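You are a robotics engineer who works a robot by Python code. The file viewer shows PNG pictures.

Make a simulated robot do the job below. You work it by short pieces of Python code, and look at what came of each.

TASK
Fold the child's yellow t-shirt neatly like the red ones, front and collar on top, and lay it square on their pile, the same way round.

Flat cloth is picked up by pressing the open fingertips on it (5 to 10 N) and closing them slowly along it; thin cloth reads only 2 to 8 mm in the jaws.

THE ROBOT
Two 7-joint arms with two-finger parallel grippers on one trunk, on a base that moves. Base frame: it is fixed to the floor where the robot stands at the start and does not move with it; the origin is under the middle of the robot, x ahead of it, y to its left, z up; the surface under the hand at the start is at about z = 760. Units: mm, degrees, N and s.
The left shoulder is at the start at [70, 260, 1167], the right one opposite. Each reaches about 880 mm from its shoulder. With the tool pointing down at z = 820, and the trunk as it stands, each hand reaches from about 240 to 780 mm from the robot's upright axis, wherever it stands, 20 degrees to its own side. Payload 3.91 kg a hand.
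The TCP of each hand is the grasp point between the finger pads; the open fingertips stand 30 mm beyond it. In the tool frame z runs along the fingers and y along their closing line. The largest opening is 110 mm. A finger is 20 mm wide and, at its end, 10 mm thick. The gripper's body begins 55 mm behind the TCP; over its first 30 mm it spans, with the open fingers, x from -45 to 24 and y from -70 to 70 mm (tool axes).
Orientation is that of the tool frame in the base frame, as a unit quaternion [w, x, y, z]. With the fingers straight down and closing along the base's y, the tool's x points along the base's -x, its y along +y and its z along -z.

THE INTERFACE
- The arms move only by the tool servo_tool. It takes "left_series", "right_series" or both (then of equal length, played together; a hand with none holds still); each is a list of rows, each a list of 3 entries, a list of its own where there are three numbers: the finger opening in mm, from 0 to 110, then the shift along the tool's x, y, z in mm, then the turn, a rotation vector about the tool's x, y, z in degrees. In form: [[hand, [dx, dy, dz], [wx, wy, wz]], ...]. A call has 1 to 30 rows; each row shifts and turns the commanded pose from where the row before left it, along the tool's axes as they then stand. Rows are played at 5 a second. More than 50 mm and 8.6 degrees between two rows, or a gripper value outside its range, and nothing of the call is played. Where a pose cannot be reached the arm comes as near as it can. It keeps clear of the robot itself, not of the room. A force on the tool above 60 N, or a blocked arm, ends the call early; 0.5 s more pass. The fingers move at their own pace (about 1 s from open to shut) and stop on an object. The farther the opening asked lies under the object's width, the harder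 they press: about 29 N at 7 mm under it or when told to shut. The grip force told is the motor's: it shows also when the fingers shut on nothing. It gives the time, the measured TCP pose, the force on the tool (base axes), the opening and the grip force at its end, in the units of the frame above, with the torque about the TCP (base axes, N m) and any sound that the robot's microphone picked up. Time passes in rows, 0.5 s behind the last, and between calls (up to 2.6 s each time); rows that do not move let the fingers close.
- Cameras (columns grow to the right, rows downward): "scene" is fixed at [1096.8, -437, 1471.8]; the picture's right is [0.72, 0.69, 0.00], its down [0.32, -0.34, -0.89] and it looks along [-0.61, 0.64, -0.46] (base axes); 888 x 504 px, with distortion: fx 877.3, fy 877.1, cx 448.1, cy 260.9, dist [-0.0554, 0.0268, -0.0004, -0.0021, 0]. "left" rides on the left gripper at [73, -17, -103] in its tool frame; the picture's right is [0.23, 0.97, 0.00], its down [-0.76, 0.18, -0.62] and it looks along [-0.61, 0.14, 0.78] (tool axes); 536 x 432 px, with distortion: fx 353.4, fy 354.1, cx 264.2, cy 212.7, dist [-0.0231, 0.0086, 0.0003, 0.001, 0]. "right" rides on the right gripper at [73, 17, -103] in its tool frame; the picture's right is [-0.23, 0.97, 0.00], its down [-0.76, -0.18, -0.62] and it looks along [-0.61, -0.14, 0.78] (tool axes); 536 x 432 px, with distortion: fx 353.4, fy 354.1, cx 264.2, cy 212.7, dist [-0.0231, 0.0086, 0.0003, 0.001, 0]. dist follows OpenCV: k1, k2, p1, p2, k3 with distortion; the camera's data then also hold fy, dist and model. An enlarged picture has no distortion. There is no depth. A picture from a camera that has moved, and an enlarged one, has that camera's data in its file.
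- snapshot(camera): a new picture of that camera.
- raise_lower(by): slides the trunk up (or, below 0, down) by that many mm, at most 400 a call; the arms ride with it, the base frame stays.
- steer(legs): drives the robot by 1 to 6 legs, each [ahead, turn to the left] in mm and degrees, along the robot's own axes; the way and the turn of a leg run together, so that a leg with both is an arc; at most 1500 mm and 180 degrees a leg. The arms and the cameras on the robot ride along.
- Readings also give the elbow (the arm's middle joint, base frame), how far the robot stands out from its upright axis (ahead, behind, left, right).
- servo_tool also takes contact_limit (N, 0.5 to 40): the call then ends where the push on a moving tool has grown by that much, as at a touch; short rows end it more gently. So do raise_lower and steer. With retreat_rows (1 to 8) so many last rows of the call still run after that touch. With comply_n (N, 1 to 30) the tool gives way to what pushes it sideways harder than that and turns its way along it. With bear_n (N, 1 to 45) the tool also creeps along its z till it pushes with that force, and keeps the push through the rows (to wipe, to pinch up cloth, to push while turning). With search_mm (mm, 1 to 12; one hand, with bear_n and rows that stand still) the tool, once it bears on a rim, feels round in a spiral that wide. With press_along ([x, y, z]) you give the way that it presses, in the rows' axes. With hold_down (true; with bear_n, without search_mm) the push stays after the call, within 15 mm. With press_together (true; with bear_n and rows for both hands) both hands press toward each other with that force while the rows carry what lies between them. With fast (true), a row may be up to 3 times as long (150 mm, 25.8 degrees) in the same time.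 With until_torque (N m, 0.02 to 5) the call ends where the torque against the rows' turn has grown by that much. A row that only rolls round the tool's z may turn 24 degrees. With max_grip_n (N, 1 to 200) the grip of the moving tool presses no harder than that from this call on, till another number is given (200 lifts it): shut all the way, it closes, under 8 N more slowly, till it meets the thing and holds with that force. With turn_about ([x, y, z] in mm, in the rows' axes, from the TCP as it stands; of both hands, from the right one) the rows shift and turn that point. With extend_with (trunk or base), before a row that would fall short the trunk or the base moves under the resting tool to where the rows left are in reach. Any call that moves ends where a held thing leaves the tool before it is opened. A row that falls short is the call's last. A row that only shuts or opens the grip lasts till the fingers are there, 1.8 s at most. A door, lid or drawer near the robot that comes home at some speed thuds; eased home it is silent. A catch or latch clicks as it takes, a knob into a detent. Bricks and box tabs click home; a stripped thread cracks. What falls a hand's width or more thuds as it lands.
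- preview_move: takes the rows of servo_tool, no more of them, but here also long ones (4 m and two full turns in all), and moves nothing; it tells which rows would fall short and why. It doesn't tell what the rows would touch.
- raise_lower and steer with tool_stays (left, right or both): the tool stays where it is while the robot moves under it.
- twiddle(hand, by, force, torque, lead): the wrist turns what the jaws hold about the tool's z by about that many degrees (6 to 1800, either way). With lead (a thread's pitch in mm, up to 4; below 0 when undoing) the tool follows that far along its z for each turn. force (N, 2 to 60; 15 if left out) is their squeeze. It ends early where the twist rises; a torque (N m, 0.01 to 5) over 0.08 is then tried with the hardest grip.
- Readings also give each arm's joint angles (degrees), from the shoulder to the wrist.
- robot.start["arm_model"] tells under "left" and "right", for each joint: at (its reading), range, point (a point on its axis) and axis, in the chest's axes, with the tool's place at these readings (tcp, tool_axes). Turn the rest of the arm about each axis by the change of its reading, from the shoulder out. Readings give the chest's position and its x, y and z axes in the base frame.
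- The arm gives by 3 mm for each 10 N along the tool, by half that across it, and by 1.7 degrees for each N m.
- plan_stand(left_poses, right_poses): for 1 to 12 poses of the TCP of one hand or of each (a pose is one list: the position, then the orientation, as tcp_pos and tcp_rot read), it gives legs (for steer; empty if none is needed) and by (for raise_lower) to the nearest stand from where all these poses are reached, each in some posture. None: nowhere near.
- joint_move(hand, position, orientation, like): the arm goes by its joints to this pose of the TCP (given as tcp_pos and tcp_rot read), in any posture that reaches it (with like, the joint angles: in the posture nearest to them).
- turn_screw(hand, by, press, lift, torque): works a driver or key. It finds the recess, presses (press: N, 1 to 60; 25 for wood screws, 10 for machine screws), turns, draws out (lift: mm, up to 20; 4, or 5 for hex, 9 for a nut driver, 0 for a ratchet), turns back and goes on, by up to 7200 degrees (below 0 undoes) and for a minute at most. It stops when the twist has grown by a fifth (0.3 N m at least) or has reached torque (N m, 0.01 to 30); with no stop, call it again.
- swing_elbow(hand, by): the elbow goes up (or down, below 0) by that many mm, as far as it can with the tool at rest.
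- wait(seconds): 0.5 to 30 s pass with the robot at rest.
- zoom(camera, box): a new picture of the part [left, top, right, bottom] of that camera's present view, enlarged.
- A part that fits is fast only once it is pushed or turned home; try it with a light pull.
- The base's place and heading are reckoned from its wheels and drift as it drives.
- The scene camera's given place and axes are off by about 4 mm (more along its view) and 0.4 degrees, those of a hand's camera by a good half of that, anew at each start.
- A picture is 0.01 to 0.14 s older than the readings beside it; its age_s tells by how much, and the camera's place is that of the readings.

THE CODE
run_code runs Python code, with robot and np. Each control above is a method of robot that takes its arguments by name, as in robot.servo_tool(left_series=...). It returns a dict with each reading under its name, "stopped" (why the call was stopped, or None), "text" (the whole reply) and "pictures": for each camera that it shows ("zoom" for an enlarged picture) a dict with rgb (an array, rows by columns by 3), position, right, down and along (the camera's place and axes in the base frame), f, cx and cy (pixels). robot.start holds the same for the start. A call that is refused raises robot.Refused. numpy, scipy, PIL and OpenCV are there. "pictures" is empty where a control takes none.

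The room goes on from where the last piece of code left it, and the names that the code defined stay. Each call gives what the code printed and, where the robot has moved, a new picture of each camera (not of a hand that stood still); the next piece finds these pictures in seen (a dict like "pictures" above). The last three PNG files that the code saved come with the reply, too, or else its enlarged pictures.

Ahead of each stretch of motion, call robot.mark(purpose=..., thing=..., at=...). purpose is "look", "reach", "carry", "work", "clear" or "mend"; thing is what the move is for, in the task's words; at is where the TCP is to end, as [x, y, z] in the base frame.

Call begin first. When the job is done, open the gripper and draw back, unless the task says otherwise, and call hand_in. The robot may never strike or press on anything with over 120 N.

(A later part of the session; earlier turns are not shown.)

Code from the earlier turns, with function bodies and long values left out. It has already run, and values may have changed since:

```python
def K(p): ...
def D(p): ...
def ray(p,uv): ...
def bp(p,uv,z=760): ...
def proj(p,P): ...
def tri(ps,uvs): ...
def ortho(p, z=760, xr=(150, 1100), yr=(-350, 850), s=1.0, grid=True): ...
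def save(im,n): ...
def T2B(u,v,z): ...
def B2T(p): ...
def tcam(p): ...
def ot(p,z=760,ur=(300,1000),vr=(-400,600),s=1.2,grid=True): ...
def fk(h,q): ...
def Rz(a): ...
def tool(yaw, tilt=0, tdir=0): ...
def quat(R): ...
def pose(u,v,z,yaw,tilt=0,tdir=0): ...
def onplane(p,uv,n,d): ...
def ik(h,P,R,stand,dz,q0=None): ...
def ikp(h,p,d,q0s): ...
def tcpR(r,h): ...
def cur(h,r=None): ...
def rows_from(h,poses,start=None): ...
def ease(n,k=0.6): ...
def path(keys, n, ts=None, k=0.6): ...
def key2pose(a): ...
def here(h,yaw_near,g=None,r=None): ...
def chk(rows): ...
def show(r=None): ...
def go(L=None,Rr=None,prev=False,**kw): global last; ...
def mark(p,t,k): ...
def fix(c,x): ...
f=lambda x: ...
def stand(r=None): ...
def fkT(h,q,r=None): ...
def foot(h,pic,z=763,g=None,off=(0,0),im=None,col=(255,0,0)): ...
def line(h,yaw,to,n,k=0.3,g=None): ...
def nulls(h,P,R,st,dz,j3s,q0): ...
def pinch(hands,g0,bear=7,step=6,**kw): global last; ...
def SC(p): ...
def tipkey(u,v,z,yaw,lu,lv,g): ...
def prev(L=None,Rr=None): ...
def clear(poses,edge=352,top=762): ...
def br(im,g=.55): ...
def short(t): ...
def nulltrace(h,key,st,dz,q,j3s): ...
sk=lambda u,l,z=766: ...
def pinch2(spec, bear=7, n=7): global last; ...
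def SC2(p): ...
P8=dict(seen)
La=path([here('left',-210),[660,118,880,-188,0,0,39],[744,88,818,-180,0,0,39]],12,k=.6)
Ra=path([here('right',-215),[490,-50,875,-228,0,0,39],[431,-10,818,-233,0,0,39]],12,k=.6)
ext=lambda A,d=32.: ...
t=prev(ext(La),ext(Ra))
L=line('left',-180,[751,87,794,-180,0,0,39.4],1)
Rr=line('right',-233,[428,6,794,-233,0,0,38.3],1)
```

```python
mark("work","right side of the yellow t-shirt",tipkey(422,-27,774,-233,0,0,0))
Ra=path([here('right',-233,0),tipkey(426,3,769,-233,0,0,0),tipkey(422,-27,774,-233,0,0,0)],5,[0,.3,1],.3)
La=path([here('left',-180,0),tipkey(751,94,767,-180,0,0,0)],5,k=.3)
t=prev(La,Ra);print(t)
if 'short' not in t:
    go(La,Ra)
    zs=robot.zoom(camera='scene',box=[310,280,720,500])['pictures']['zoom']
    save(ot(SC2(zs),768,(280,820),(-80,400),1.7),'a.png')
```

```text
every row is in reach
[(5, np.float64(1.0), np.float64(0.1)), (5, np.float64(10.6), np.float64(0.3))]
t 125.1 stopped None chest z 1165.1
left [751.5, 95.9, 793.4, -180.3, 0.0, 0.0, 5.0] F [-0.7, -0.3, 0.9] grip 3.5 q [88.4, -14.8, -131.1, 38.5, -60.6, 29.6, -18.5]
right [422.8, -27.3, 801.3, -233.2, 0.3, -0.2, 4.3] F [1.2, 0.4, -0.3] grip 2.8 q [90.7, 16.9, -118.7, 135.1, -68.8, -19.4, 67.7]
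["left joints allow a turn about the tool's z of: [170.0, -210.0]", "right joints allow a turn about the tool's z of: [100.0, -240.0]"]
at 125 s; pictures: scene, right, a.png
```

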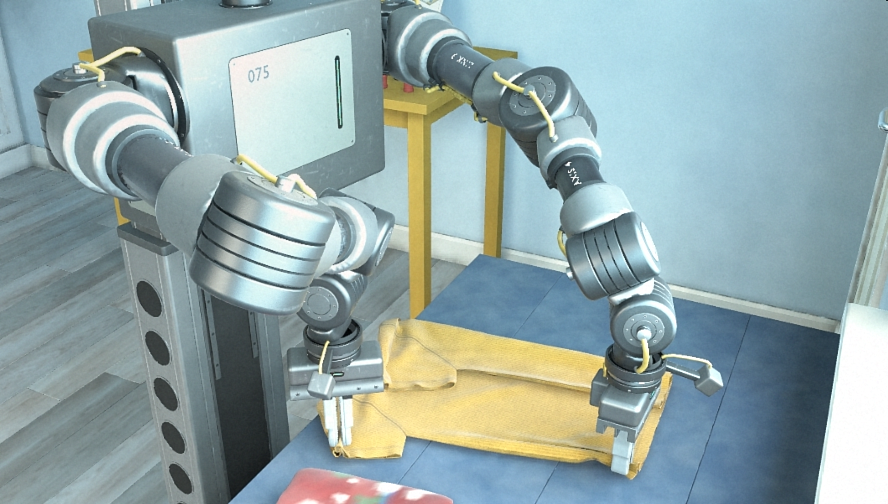

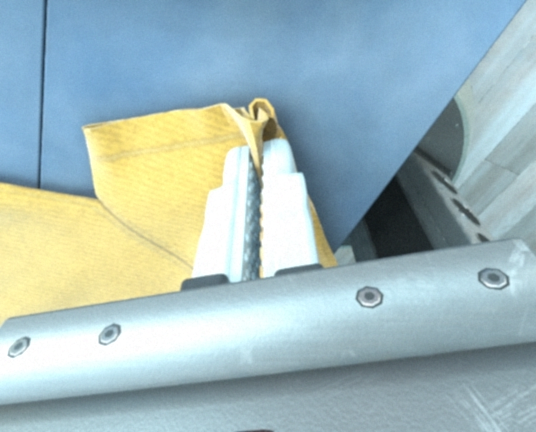

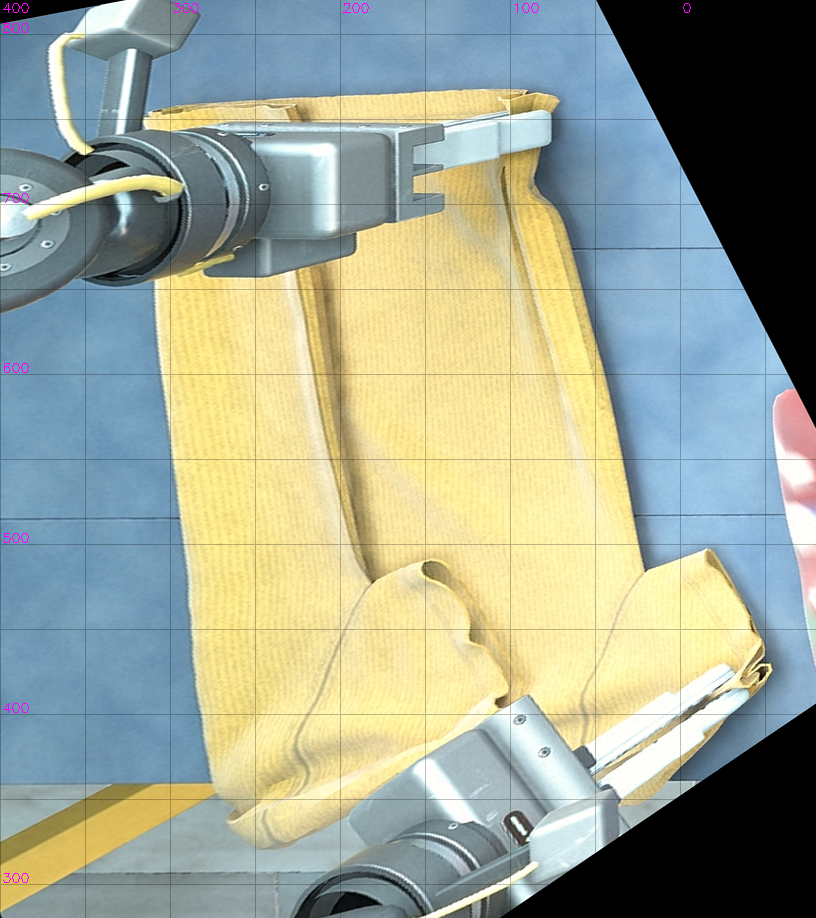

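```python
row=[[0,[0,0,0],[0,0,0]]]*2
last=robot.servo_tool(left_series=row,right_series=row,max_grip_n=30);show()
pl=robot.snapshot(camera='left')['pictures']['left'];pr=robot.snapshot(camera='right')['pictures']['right']
save(np.hstack([ot(pl,765,(640,800),(30,260),3),ot(pr,765,(380,540),(-90,110),3)]),'a.png')
```

```text
t 127.6 stopped None chest z 1165.1
left [751.5, 95.8, 793.3, -180.3, 0.0, 0.0, 5.0] F [-0.9, -0.1, 1.0] grip 3.0 q [88.4, -14.8, -131.1, 38.4, -60.6, 29.6, -18.5]
right [423.0, -26.9, 801.1, -233.2, 0.1, -0.2, 4.3] F [1.0, 0.4, -0.2] grip 3.4 q [90.7, 16.8, -118.7, 135.1, -68.8, -19.4, 67.8]
["left joints allow a turn about the tool's z of: [170.0, -210.0]", "right joints allow a turn about the tool's z of: [100.0, -240.0]"]
at 128 s; pictures: scene, a.png
```

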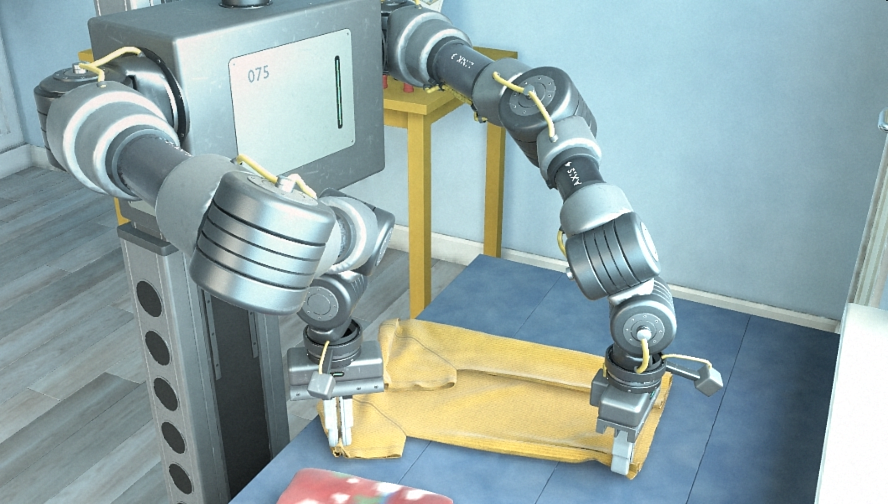

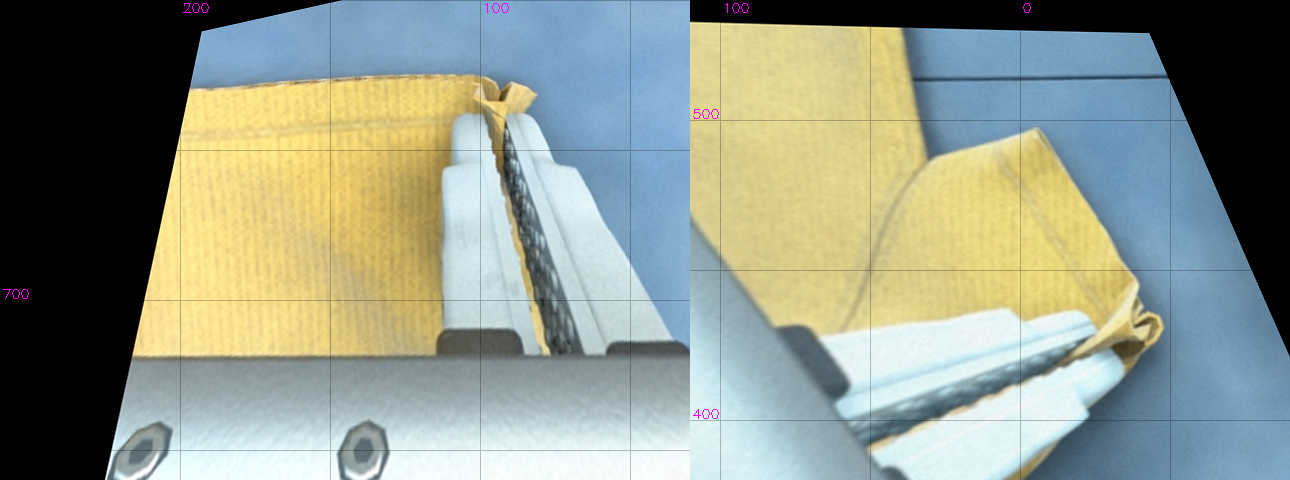

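```python
z3=robot.zoom(camera='scene',box=[590,335,720,490])['pictures']['zoom'];save(z3['rgb'],'a.png')
def edgepts(p,cols):
    im=p['rgb'].astype(int);yel=(im[...,0]-im[...,2])>35;out=[]
    for c in cols:
        r=np.nonzero(yel[290:,c])[0]
        out.append((c,290+r[0]) if len(r) else (c,0))
    return out
for name,p in(('before',P8['scene']),('now',seen['scene'])):
    e=edgepts(p,[420,450,480,510,540,580,600,668]);print(name,e);print(B2T(bp(SC2(p),e,774)).round(0)[:,:2].tolist())
```

```text
before [(420, 0), (450, np.int64(501)), (480, 0), (510, np.int64(331)), (540, np.int64(337)), (580, np.int64(346)), (600, np.int64(351)), (668, np.int64(370))]
[[-765.0, 2430.0], [588.0, -65.0], [-558.0, 2556.0], [509.0, 303.0], [555.0, 308.0], [616.0, 312.0], [647.0, 313.0], [748.0, 311.0]]
now [(420, np.int64(290)), (450, np.int64(326)), (480, np.int64(333)), (510, np.int64(339)), (540, np.int64(345)), (580, np.int64(352)), (600, np.int64(357)), (668, np.int64(372))]
[[331.0, 350.0], [422.0, 274.0], [471.0, 277.0], [517.0, 282.0], [563.0, 288.0], [621.0, 297.0], [651.0, 298.0], [749.0, 306.0]]
at 128 s; pictures: a.png
```

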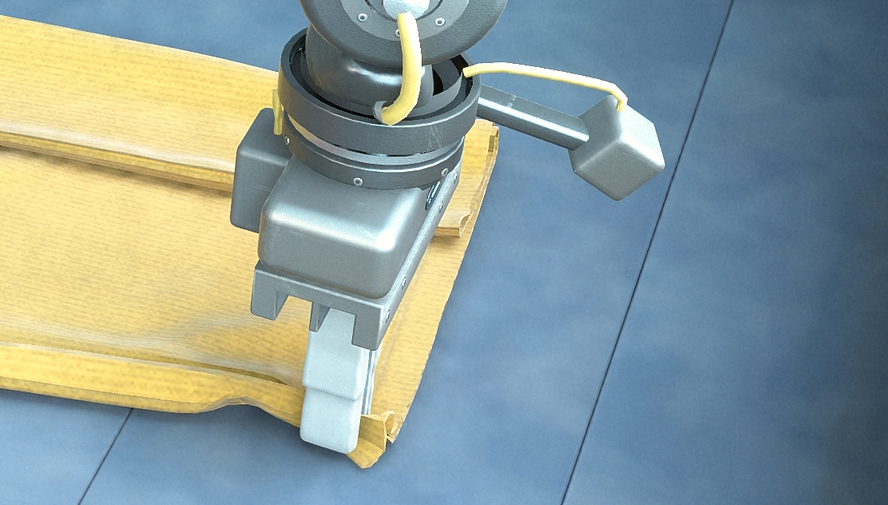

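```python
mark("work","right side of the yellow t-shirt",tipkey(747,150,779,-176,0,-40,0))
kr=[here('right',-233,0),tipkey(422,-18,806,-226,0,0,0),tipkey(419,18,852,-208,0,0,0),tipkey(415,92,876,-182,0,0,0),tipkey(411,163,850,-153,0,0,0),tipkey(409,202,810,-135,0,0,0),tipkey(408,210,789,-130,0,0,0)]
kl=[here('left',-180,0),tipkey(751,98,774,-180,0,-4,0),tipkey(750,106,785,-179,0,-11,0),tipkey(749,123,791,-178,0,-21,0),tipkey(748,140,787,-177,0,-32,0),tipkey(747,148,782,-176,0,-38,0),tipkey(747,150,779,-176,0,-40,0)]
ts=[0,.11,.29,.52,.75,.92,1]
La=path(kl,22,ts,.3);Ra=path(kr,22,ts,.3)
t=prev(La,Ra);print(t,chk(rows_from('right',Ra)),clear(La))
print([round(np.linalg.norm(a[0]+a[1][:,2]*30-b[0]-b[1][:,2]*30)) for a,b in zip(La,Ra)])
if 'short' not in t:
    go(La,Ra)
```

```text
every row is in reach (22, np.float64(18.8), np.float64(6.7)) 36.2
[351, 350, 350, 350, 350, 349, 349, 348, 347, 347, 346, 346, 345, 344, 344, 344, 343, 343, 343, 344, 344, 344]
[(22, np.float64(5.5), np.float64(2.6)), (22, np.float64(18.8), np.float64(6.7))]
t 132.6 stopped None chest z 1164.1
left [746.5, 170.0, 803.0, -175.8, -0.1, -39.8, 4.9] F [-1.6, 0.1, 0.0] grip 2.9 q [80.9, 26.8, -106.4, 78.1, -32.7, 14.5, -20.6]
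right [407.2, 209.6, 819.9, -129.9, -0.0, 0.1, 3.2] F [0.8, -0.1, -0.4] grip 28.9 q [95.0, -21.9, -111.8, 114.0, -66.3, -5.2, -16.0]
["left joints allow a turn about the tool's z of: [170.0, -220.0]", "right joints allow a turn about the tool's z of: [190.0, -150.0]"]
at 133 s; pictures: scene, right, left
```

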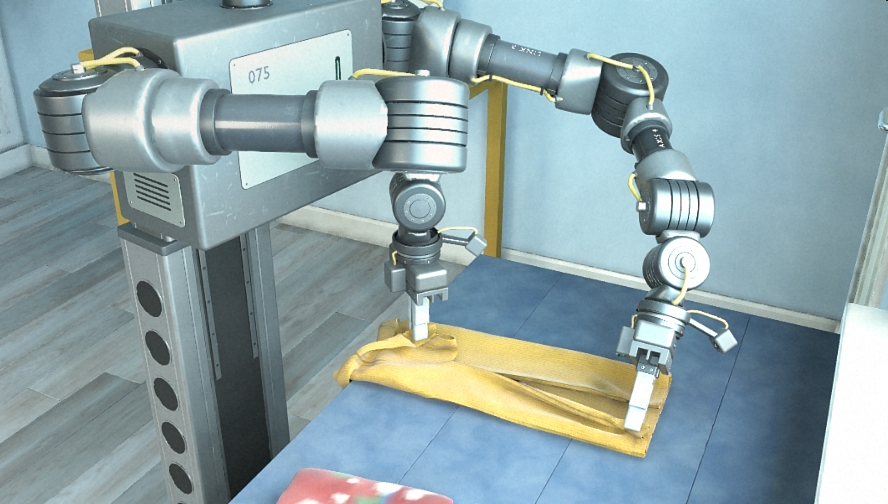

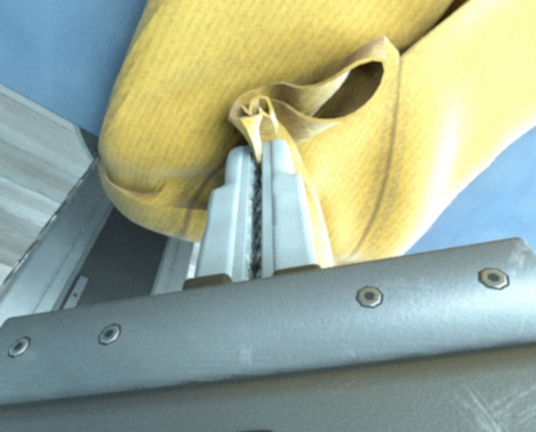

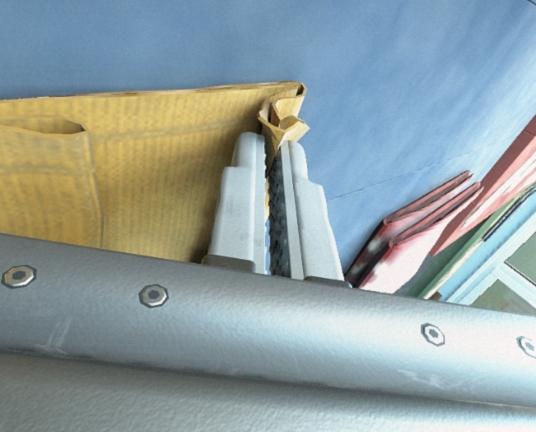

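```python
P9=dict(seen)
zs=robot.zoom(camera='scene',box=[320,280,720,490])['pictures']['zoom'];save(zs['rgb'],'c.png')
save(ot(SC2(zs),768,(280,820),(0,400),1.8),'a.png')
save(np.hstack([ot(P9['left'],768,(600,820),(60,280),2.6),ot(P9['right'],772,(320,540),(60,320),2.6)]),'b.png')
```

```text
at 133 s; pictures: c.png, a.png, b.png
```

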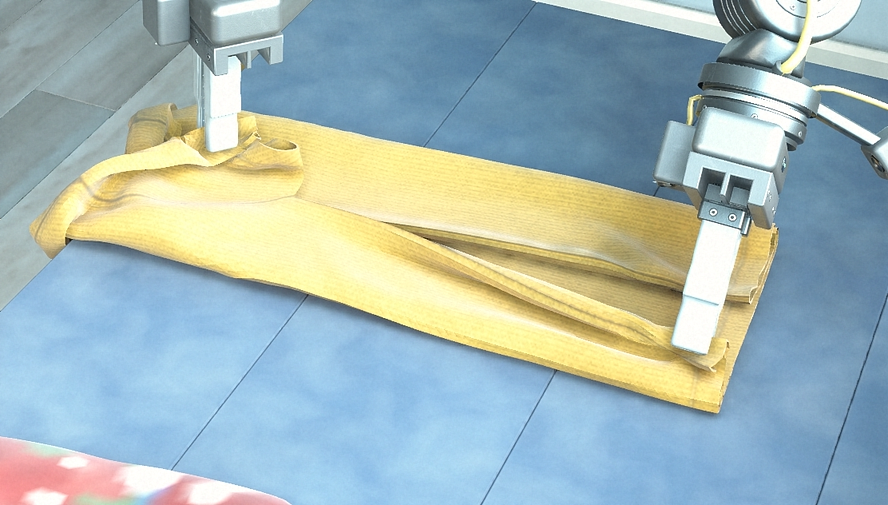

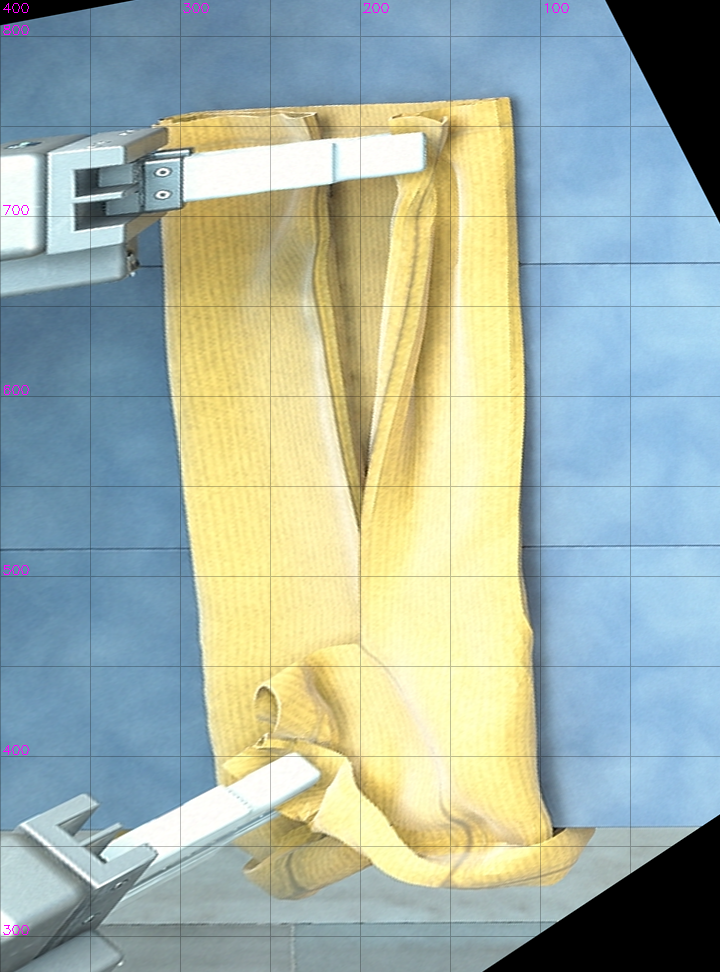

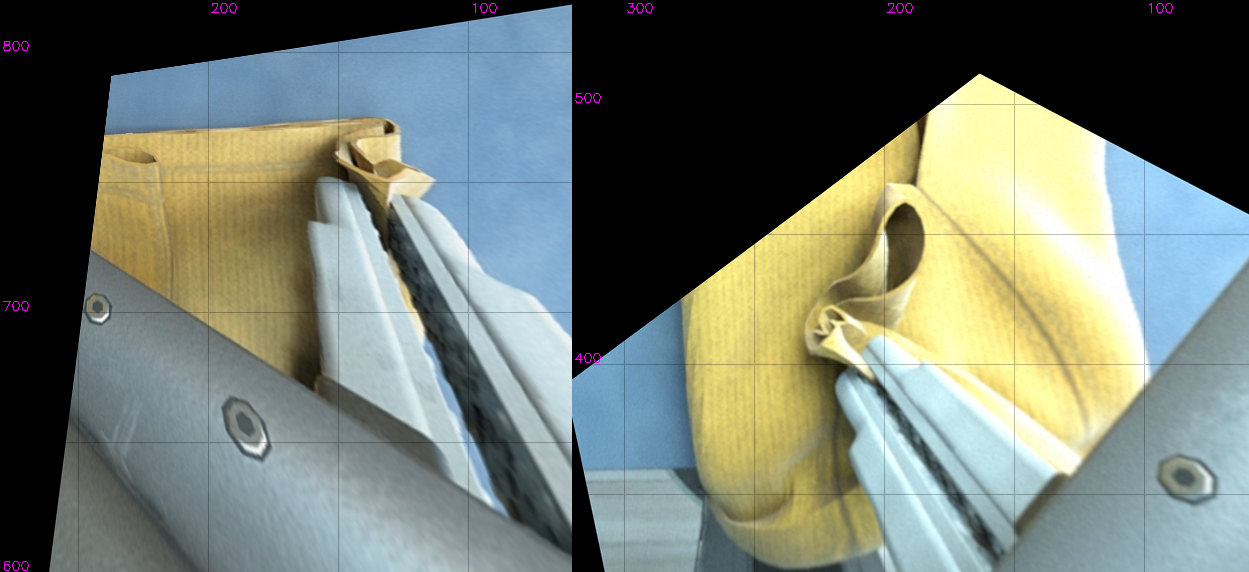

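```python
mark("clear","right side of the yellow t-shirt",tipkey(747,152,786,-176,0,-4,46))
kl=[here('left',-176,0),tipkey(747,155,780,-176,0,-33,14),tipkey(747,156,784,-176,0,-20,34),tipkey(747,156,786,-176,0,-4,46)]
kr=[here('right',-130,0),tipkey(408,211,787,-130,0,0,14),tipkey(410,210,790,-130,0,0,34),tipkey(413,208,802,-130,0,0,46)]
ts=[0,.25,.55,1]
La=path(kl,8,ts,.2);Ra=path(kr,8,ts,.2)
t=prev(La,Ra);print(t,chk(rows_from('left',La)))
if 'short' not in t:
    go(La,Ra)
    zs=robot.zoom(camera='scene',box=[320,280,720,490])['pictures']['zoom']
```

```text
every row is in reach (8, np.float64(4.7), np.float64(6.3))
[(8, np.float64(4.7), np.float64(6.3)), (8, np.float64(3.9), np.float64(0.1))]
t 134.6 stopped None chest z 1164.1
left [747.2, 157.8, 815.4, -176.0, 0.2, -4.0, 44.8] F [-0.7, 0.2, 0.3] grip 0.2 q [92.3, 3.0, -117.9, 63.1, -61.8, 15.3, -12.4]
right [413.0, 208.4, 832.6, -129.9, -0.1, 0.1, 45.4] F [0.3, 0.0, -0.4] grip 0.1 q [96.6, -21.1, -110.2, 114.3, -66.8, -3.3, -16.5]
["left joints allow a turn about the tool's z of: [180.0, -200.0]", "right joints allow a turn about the tool's z of: [190.0, -150.0]"]
at 135 s; pictures: scene, right, left, 220_zoom.png
```

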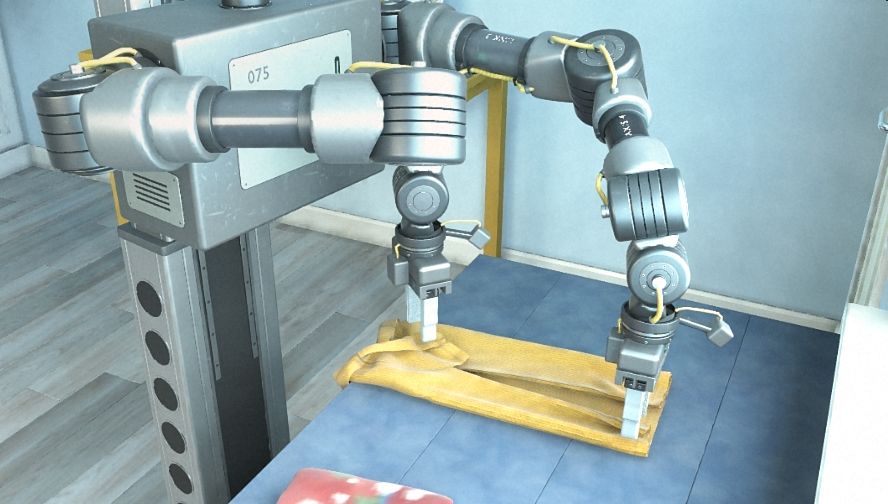

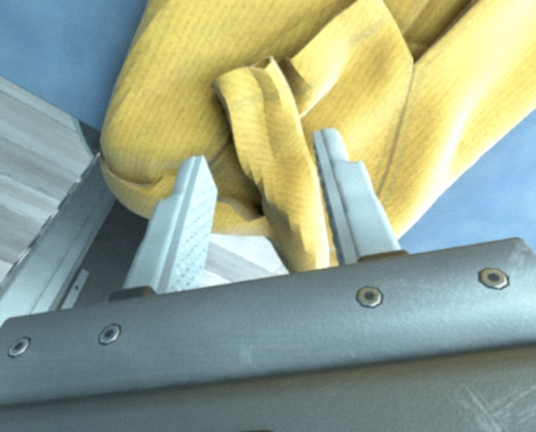

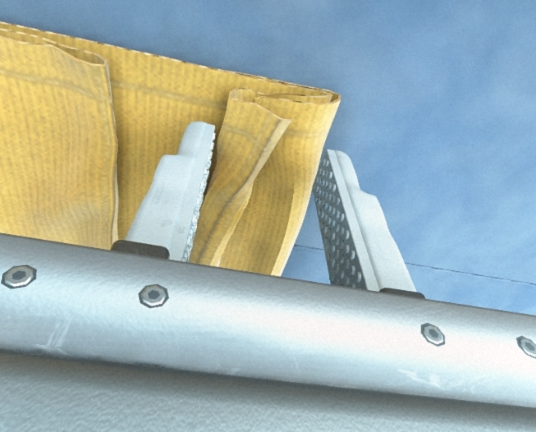

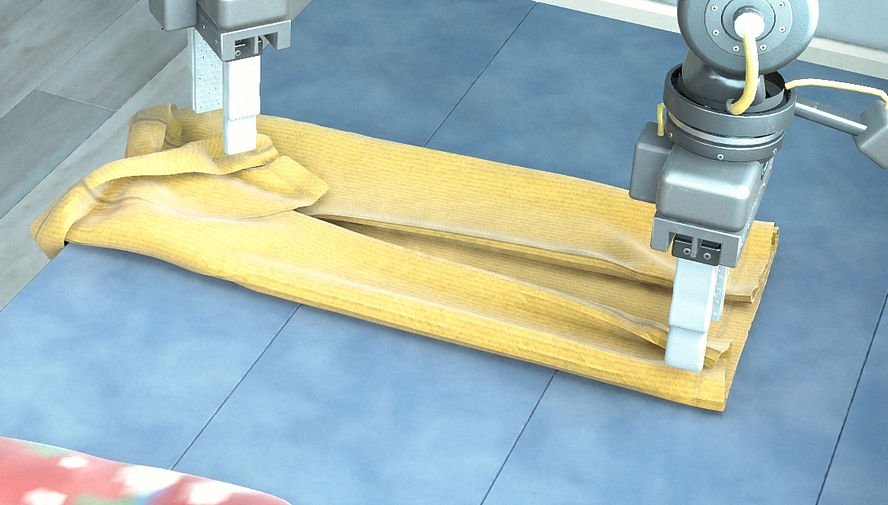

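```python
P10=dict(seen);c=SC2(zs)
save(np.hstack([ot(P10['left'],773,(620,800),(80,260),3),ot(P10['right'],782,(320,500),(100,300),3)]),'b.png')
for n,h,a,b in(('curl hem','left',(291,120),(707,365)),('inner fold','left',(231,91),(731,343)),('fold hem','left',(340,97),(723,408)),('sleeve tip','right',(215,80),(268,135)),('sleeve curl','right',(271,57),(278,155)),('low corner','right',(372,0),(329,188))):
    X,e=tri([P10[h],c],[a,b]);print(n,B2T(X).round(1),e)
```

```text
curl hem [755.8 147.5 772.3] [4.9, 4.9]
inner fold [761.7 175.9 771. ] [4.0, 4.0]
fold hem [770.4 127.2 763.4] [3.4, 3.4]
sleeve tip [421.8 241.2 780.7] [2.1, 2.1]
sleeve curl [439.9 226.3 777.4] [1.0, 1.0]
low corner [482.8 208.5 775.6] [1.7, 1.7]
at 135 s; pictures: b.png
```

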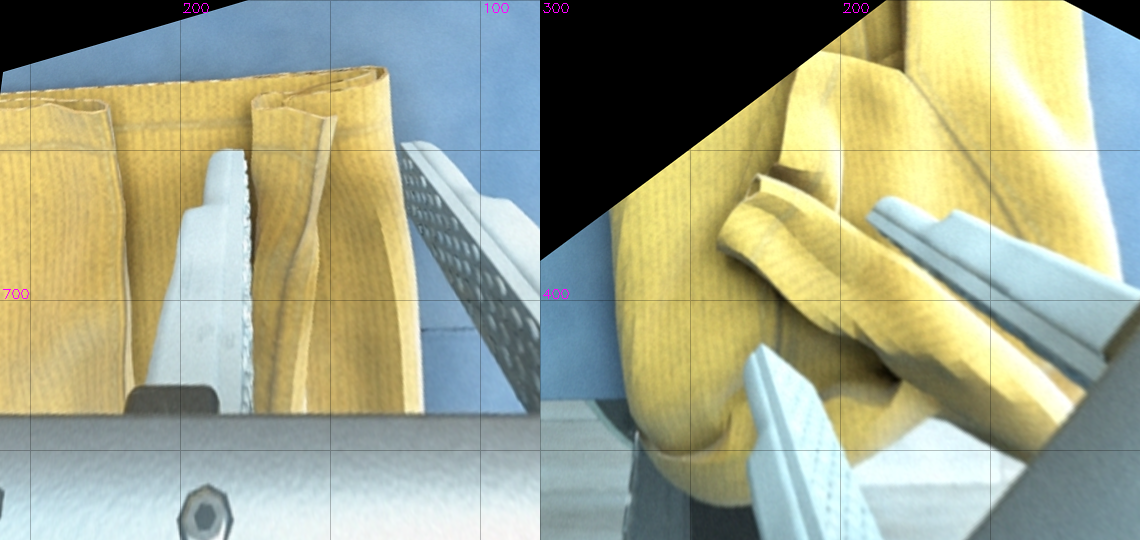

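```python
mark("work","right side of the yellow t-shirt",tipkey(747,236,800,-176,0,8,45))
kl=[here('left',-176),tipkey(747,160,783,-176,0,8,45),tipkey(747,163,777.5,-176,0,10,45),tipkey(747,174,777,-176,0,10,45),tipkey(745,228,780,-176,0,10,45),tipkey(745,240,800,-176,0,8,45),tipkey(750,255,850,-170,0,3,45)]
kr=[here('right',-130),tipkey(440,192,803,-127,0,0,4),tipkey(442,191,778,-125,0,0,0),tipkey(433,197,776,-125,0,0,0),tipkey(392,226,779,-125,0,0,0),tipkey(388,228,805,-126,0,0,0),tipkey(410,205,860,-135,0,0,14)]
ts=[0,.22,.36,.44,.74,.85,1]
La=path(kl,18,ts,.1);Ra=path(kr,18,ts,.1)
t=prev(La,Ra);print(t,chk(rows_from('left',La)))
if 'short' not in t:
    go(La,Ra)
    zs=robot.zoom(camera='scene',box=[320,280,720,490])['pictures']['zoom']
```

```text
every row is in reach (18, np.float64(21.2), np.float64(3.8))
[(18, np.float64(21.2), np.float64(3.8)), (18, np.float64(26.9), np.float64(4.2))]
t 139.1 stopped None chest z 1165.1
left [749.3, 253.6, 880.3, -170.0, -0.2, 2.9, 44.8] F [-0.3, 0.3, 0.5] grip 0.1 q [100.5, 13.1, -117.6, 75.3, -71.0, 15.4, -8.0]
right [409.6, 204.5, 890.2, -134.7, 0.0, -0.1, 14.0] F [0.5, -0.3, -0.6] grip 0.0 q [103.5, -19.3, -102.7, 119.1, -68.9, 3.0, -7.8]
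["left joints allow a turn about the tool's z of: [180.0, -180.0]", "right joints allow a turn about the tool's z of: [180.0, -160.0]"]
at 139 s; pictures: scene, right, left, 224_zoom.png
```

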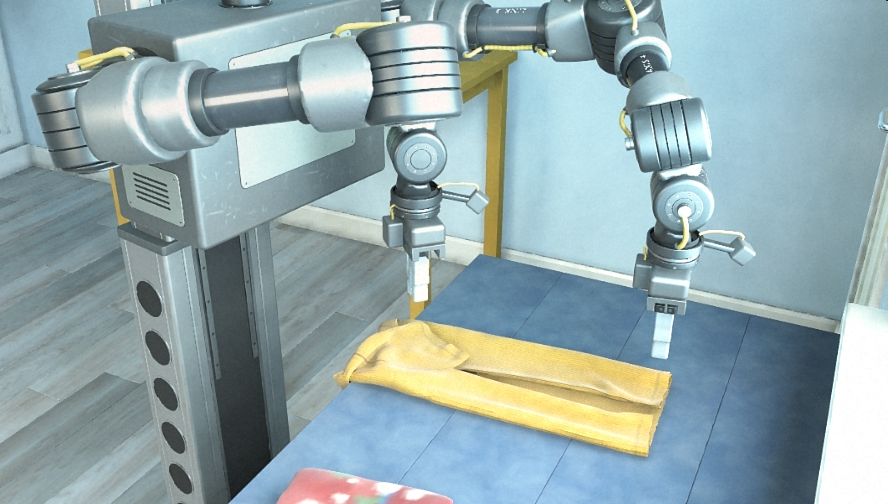

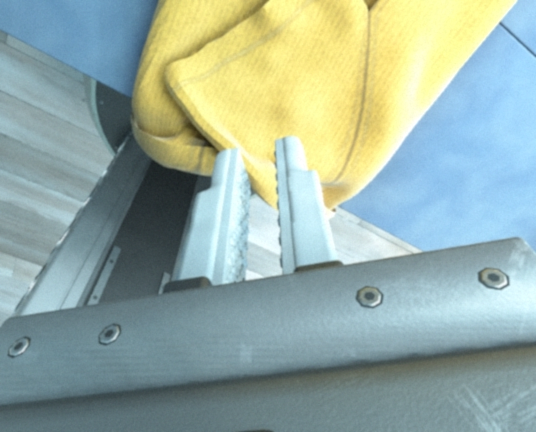

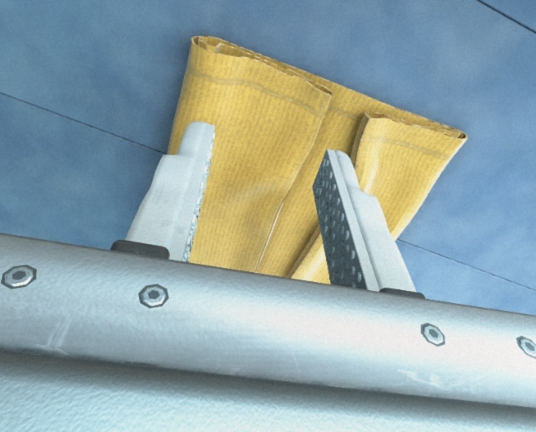

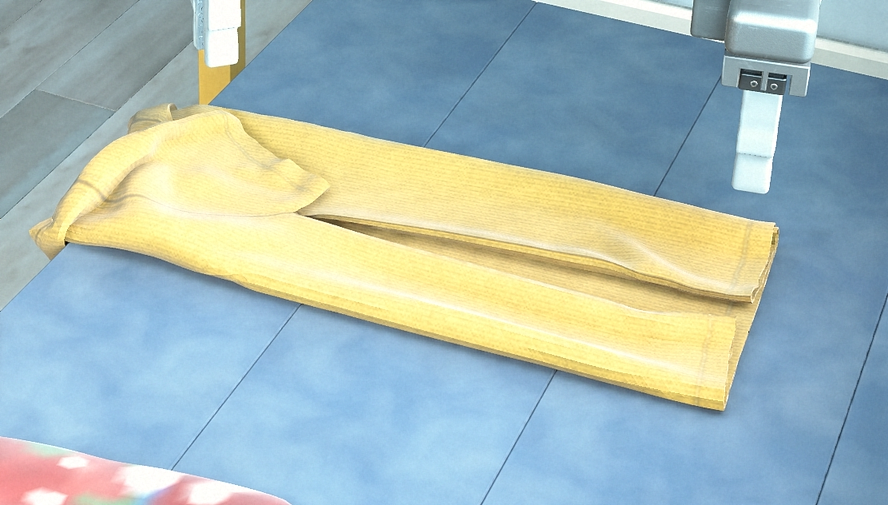

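```python
P11=dict(seen);c=SC2(zs)
save(np.hstack([ot(P11['left'],768,(580,820),(80,360),2.2),ot(P11['right'],772,(280,520),(60,340),2.2)]),'b.png')
z2=robot.zoom(camera='scene',box=[320,305,460,400])['pictures']['zoom'];save(z2['rgb'],'a.png')
save(ot(c,768,(280,820),(0,400),1.8),'c.png')
for n,h,a,b in(('hemL','left',(193,38),(778,228)),('hemR','left',(467,138),(725,406))):
    X,e=tri([P11[h],c],[a,b]);print(n,B2T(X).round(1),e,B2T(bp(P11[h],[a],768)).round(1))
print('edge',B2T(bp(P11['right'],[(0,33),(130,100),(345,210),(420,253)],760)).round(1))
```

```text
hemL [757.  308.5 769. ] [2.6, 2.6] [[759.4 308.5 768. ]]
hemR [771.2 126.5 766.2] [3.1, 3.1] [[774.7 128.1 768. ]]
edge [[348.1 355.2 760. ]
 [349.7 274.1 760. ]
 [354.4  90.2 760. ]
 [352.6  -2.1 760. ]]
at 139 s; pictures: b.png, a.png, c.png
```

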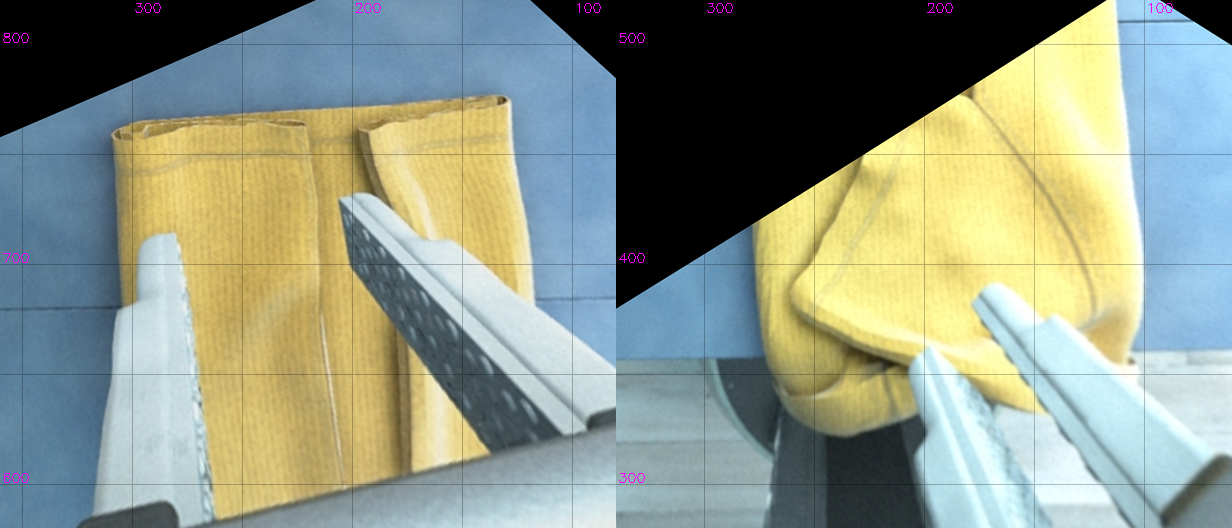

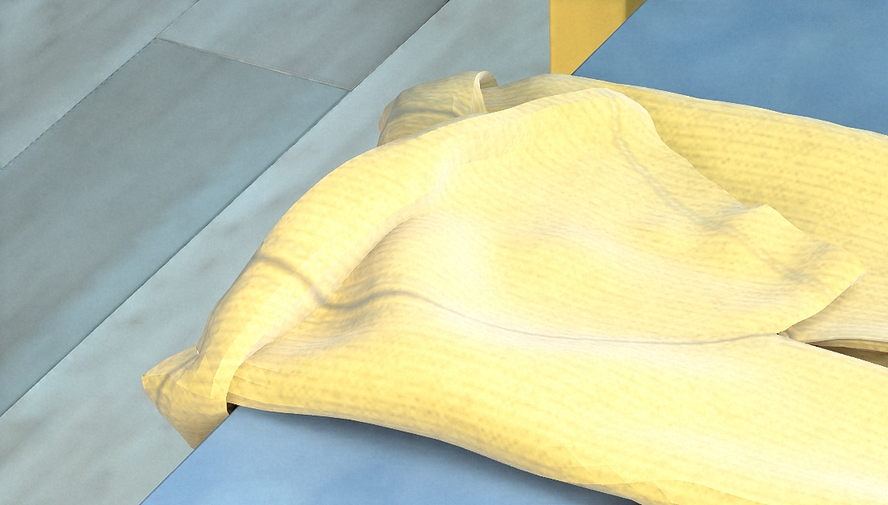

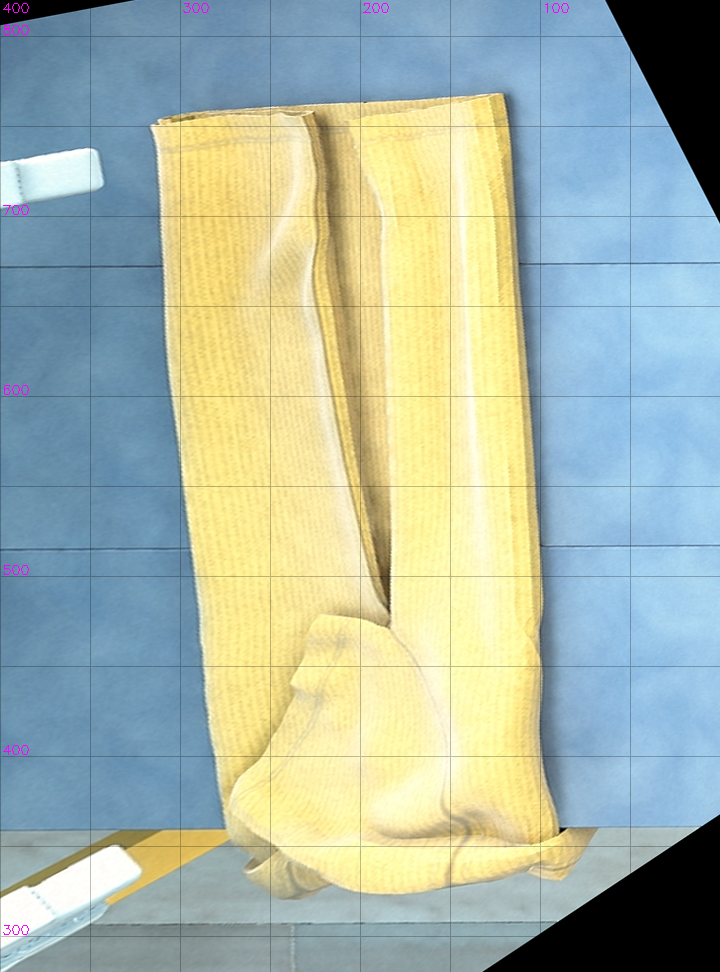

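```python
mark("reach","hem of the yellow t-shirt",[734,283,815])
last=robot.steer(legs=[[0,10]],tool_stays='both');show();print(stand())
for lean in(0,6):
    La=path([here('left',-170),tipkey(738,295,840,-110,0,-lean,41),tipkey(734,283,790,-85.5,0,-lean,41)],20,[0,.7,1],.3)
    Ra=path([here('right',-135),tipkey(570,130,870,-200,0,0,41),tipkey(725,138,835,-252,0,lean,41),tipkey(742,153,790,-265.5,0,lean,41)],20,[0,.42,.8,1],.3)
    e=lambda A,du:A+[(A[-1][0]-np.array([0,0,30.]),A[-1][1],41),(A[-1][0]+T2B(du,-30,-22),A[-1][1],41)]
    print(lean,prev(e(La,18),e(Ra,8)),chk(rows_from('right',Ra)))
```

```text
t 141.6 stopped None chest z 1165.1
left [749.7, 253.0, 879.9, -169.7, -0.3, 3.0, 44.8] F [-0.8, 0.6, 0.5] grip 0.1 q [98.7, -4.9, -120.6, 55.5, -71.2, 23.4, -18.0]
right [410.1, 204.7, 890.2, -134.6, 0.3, 0.2, 14.0] F [0.3, 0.2, -0.5] grip 0.1 q [103.0, -12.5, -103.6, 127.7, -69.5, -0.2, 3.3]
[]
((np.float64(125.65440120613127), np.float64(186.02478721269537), np.float64(-0.012676349258523345)), np.float64(-1.900000000000091))
0 every row is in reach (20, np.float64(28.7), np.float64(8.8))
6 every row is in reach (20, np.float64(28.7), np.float64(8.9))
at 142 s; pictures: scene
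```

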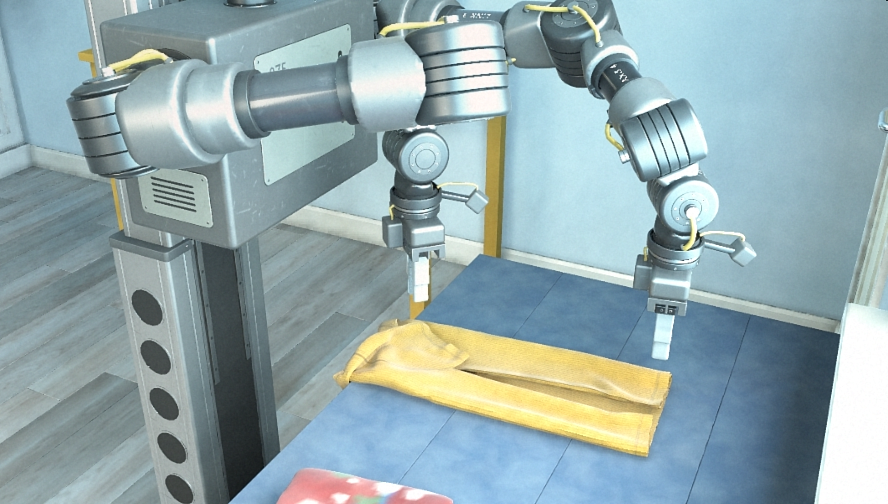

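```python
La=path([here('left',-170),tipkey(738,295,840,-110,0,0,41),tipkey(734,283,788,-85.5,0,0,41)],21,[0,.7,1],.3)
Ra=path([here('right',-135),tipkey(570,130,870,-200,0,0,41),tipkey(725,138,835,-252,0,0,41),tipkey(742,153,788,-265.5,0,0,41)],21,[0,.43,.81,1],.25)
t=prev(La,Ra);print(t,chk(rows_from('right',Ra)))
if 'short' not in t:
    go(La,Ra)
    pl=robot.snapshot(camera='left')['pictures']['left'];pr=robot.snapshot(camera='right')['pictures']['right']
    save(np.hstack([foot('left',pl,768),foot('right',pr,768)]),'a.png')
    save(np.hstack([ot(pl,769,(680,800),(200,340),4),ot(pr,769,(680,800),(100,240),4)]),'b.png')
```

```text
every row is in reach (21, np.float64(26.8), np.float64(8.1))
[(21, np.float64(9.7), np.float64(4.6)), (21, np.float64(26.8), np.float64(8.1))]
t 146.1 stopped None chest z 1165.3
left [734.6, 282.4, 817.5, -85.6, -0.3, -0.1, 41.9] F [-0.1, -0.1, 0.4] grip 0.1 q [89.3, 4.1, -109.7, 61.3, -72.3, 8.9, 63.1]
right [741.8, 151.8, 817.9, -265.3, -0.2, 0.0, 40.0] F [0.3, -0.1, -0.4] grip 0.1 q [89.3, -7.5, -114.5, 48.0, -71.0, 15.7, 53.6]
["left joints allow a turn about the tool's z of: [260.0, -110.0]", "right joints allow a turn about the tool's z of: [130.0, -250.0]"]
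at 146 s; pictures: scene, right, left, a.png, b.png
```

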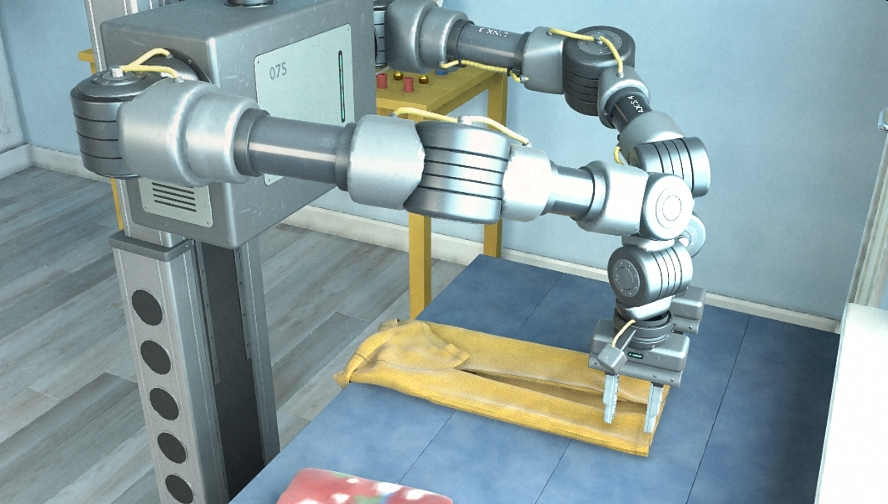

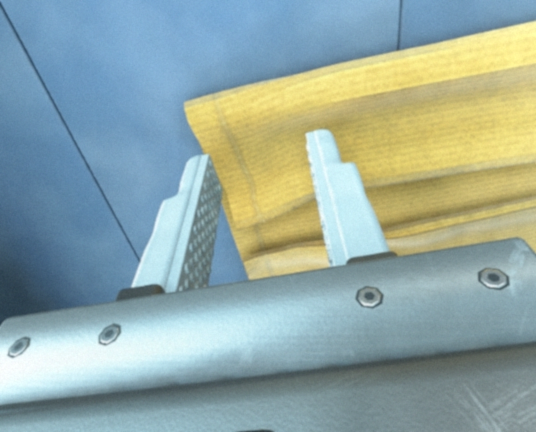

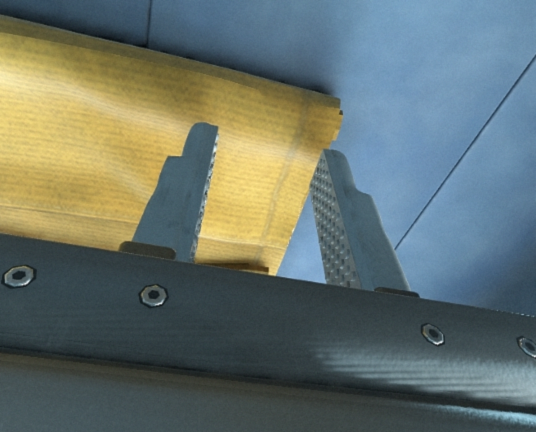

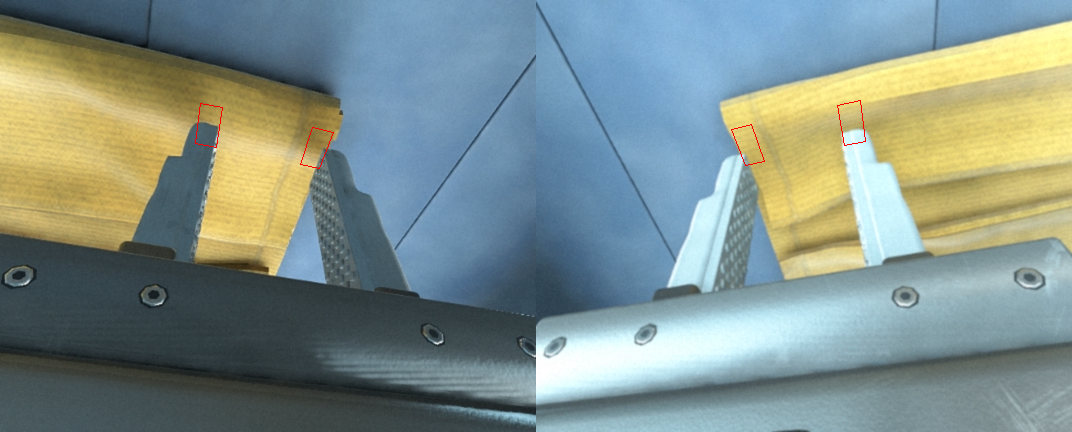

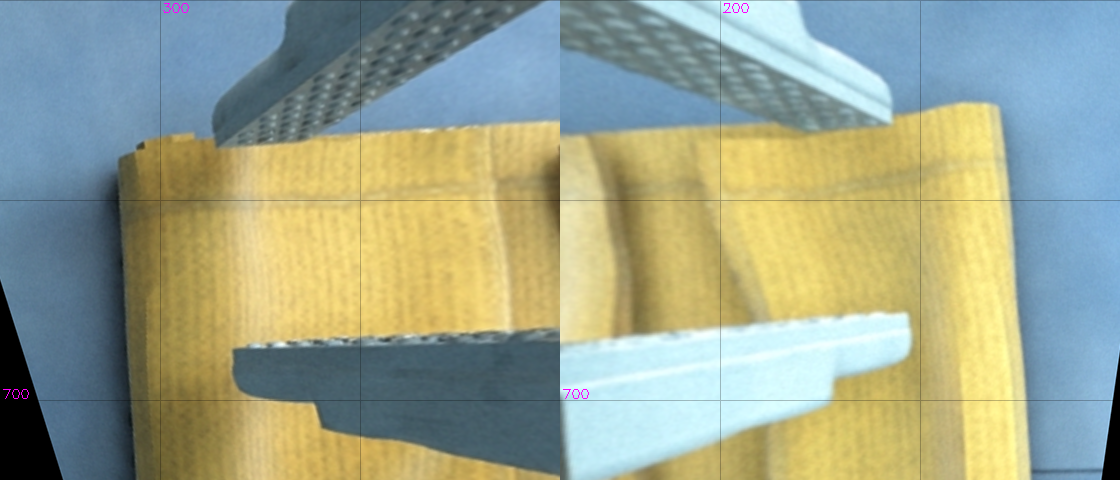

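```python
L=line('left',-85.5,[735,284,800,-85.5,0,0,41.9],2);Rr=line('right',-265.5,[743,154,800,-265.5,0,0,40],2)
go(L+[L[-1]]*5,Rr+[Rr[-1]]*5,bear_n=8)
mark("work","hem of the yellow t-shirt",[735,284,793])
rows=[[g,[0,0,0],[0,0,0]] for g in(35,30,25,20,15,10,0,0,0,0)]
last=robot.servo_tool(left_series=rows,right_series=rows,bear_n=8);show()
```

```text
[(7, np.float64(8.8), np.float64(0.1)), (7, np.float64(9.0), np.float64(0.1))]
t 147.9 stopped None chest z 1165.3
left [734.3, 283.6, 794.7, -85.2, 0.6, 0.0, 41.2] F [-0.3, 0.2, 8.2] grip 0.0 q [86.8, 3.8, -110.4, 59.7, -70.3, 7.0, 62.6]
right [743.2, 153.7, 794.2, -266.0, 0.3, 0.1, 40.0] F [0.2, -0.5, 8.1] grip 0.1 q [86.4, -9.1, -116.1, 43.7, -69.1, 15.4, 52.5]
["left joints allow a turn about the tool's z of: [260.0, -120.0]", "right joints allow a turn about the tool's z of: [140.0, -250.0]"]
t 152.1 stopped None chest z 1165.3
left [734.2, 283.5, 794.9, -85.3, 0.4, -0.1, 5.2] F [-0.5, 0.4, 7.9] grip 29.1 q [86.8, 3.8, -110.3, 59.5, -70.4, 7.2, 62.3]
right [743.1, 154.3, 794.1, -266.0, 0.5, 0.1, 3.2] F [0.3, -0.5, 7.4] grip 28.6 q [86.4, -8.9, -115.7, 44.2, -69.0, 14.9, 52.8]
["left joints allow a turn about the tool's z of: [260.0, -120.0]", "right joints allow a turn about the tool's z of: [140.0, -250.0]"]
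at 152 s; pictures: scene, right, left
```

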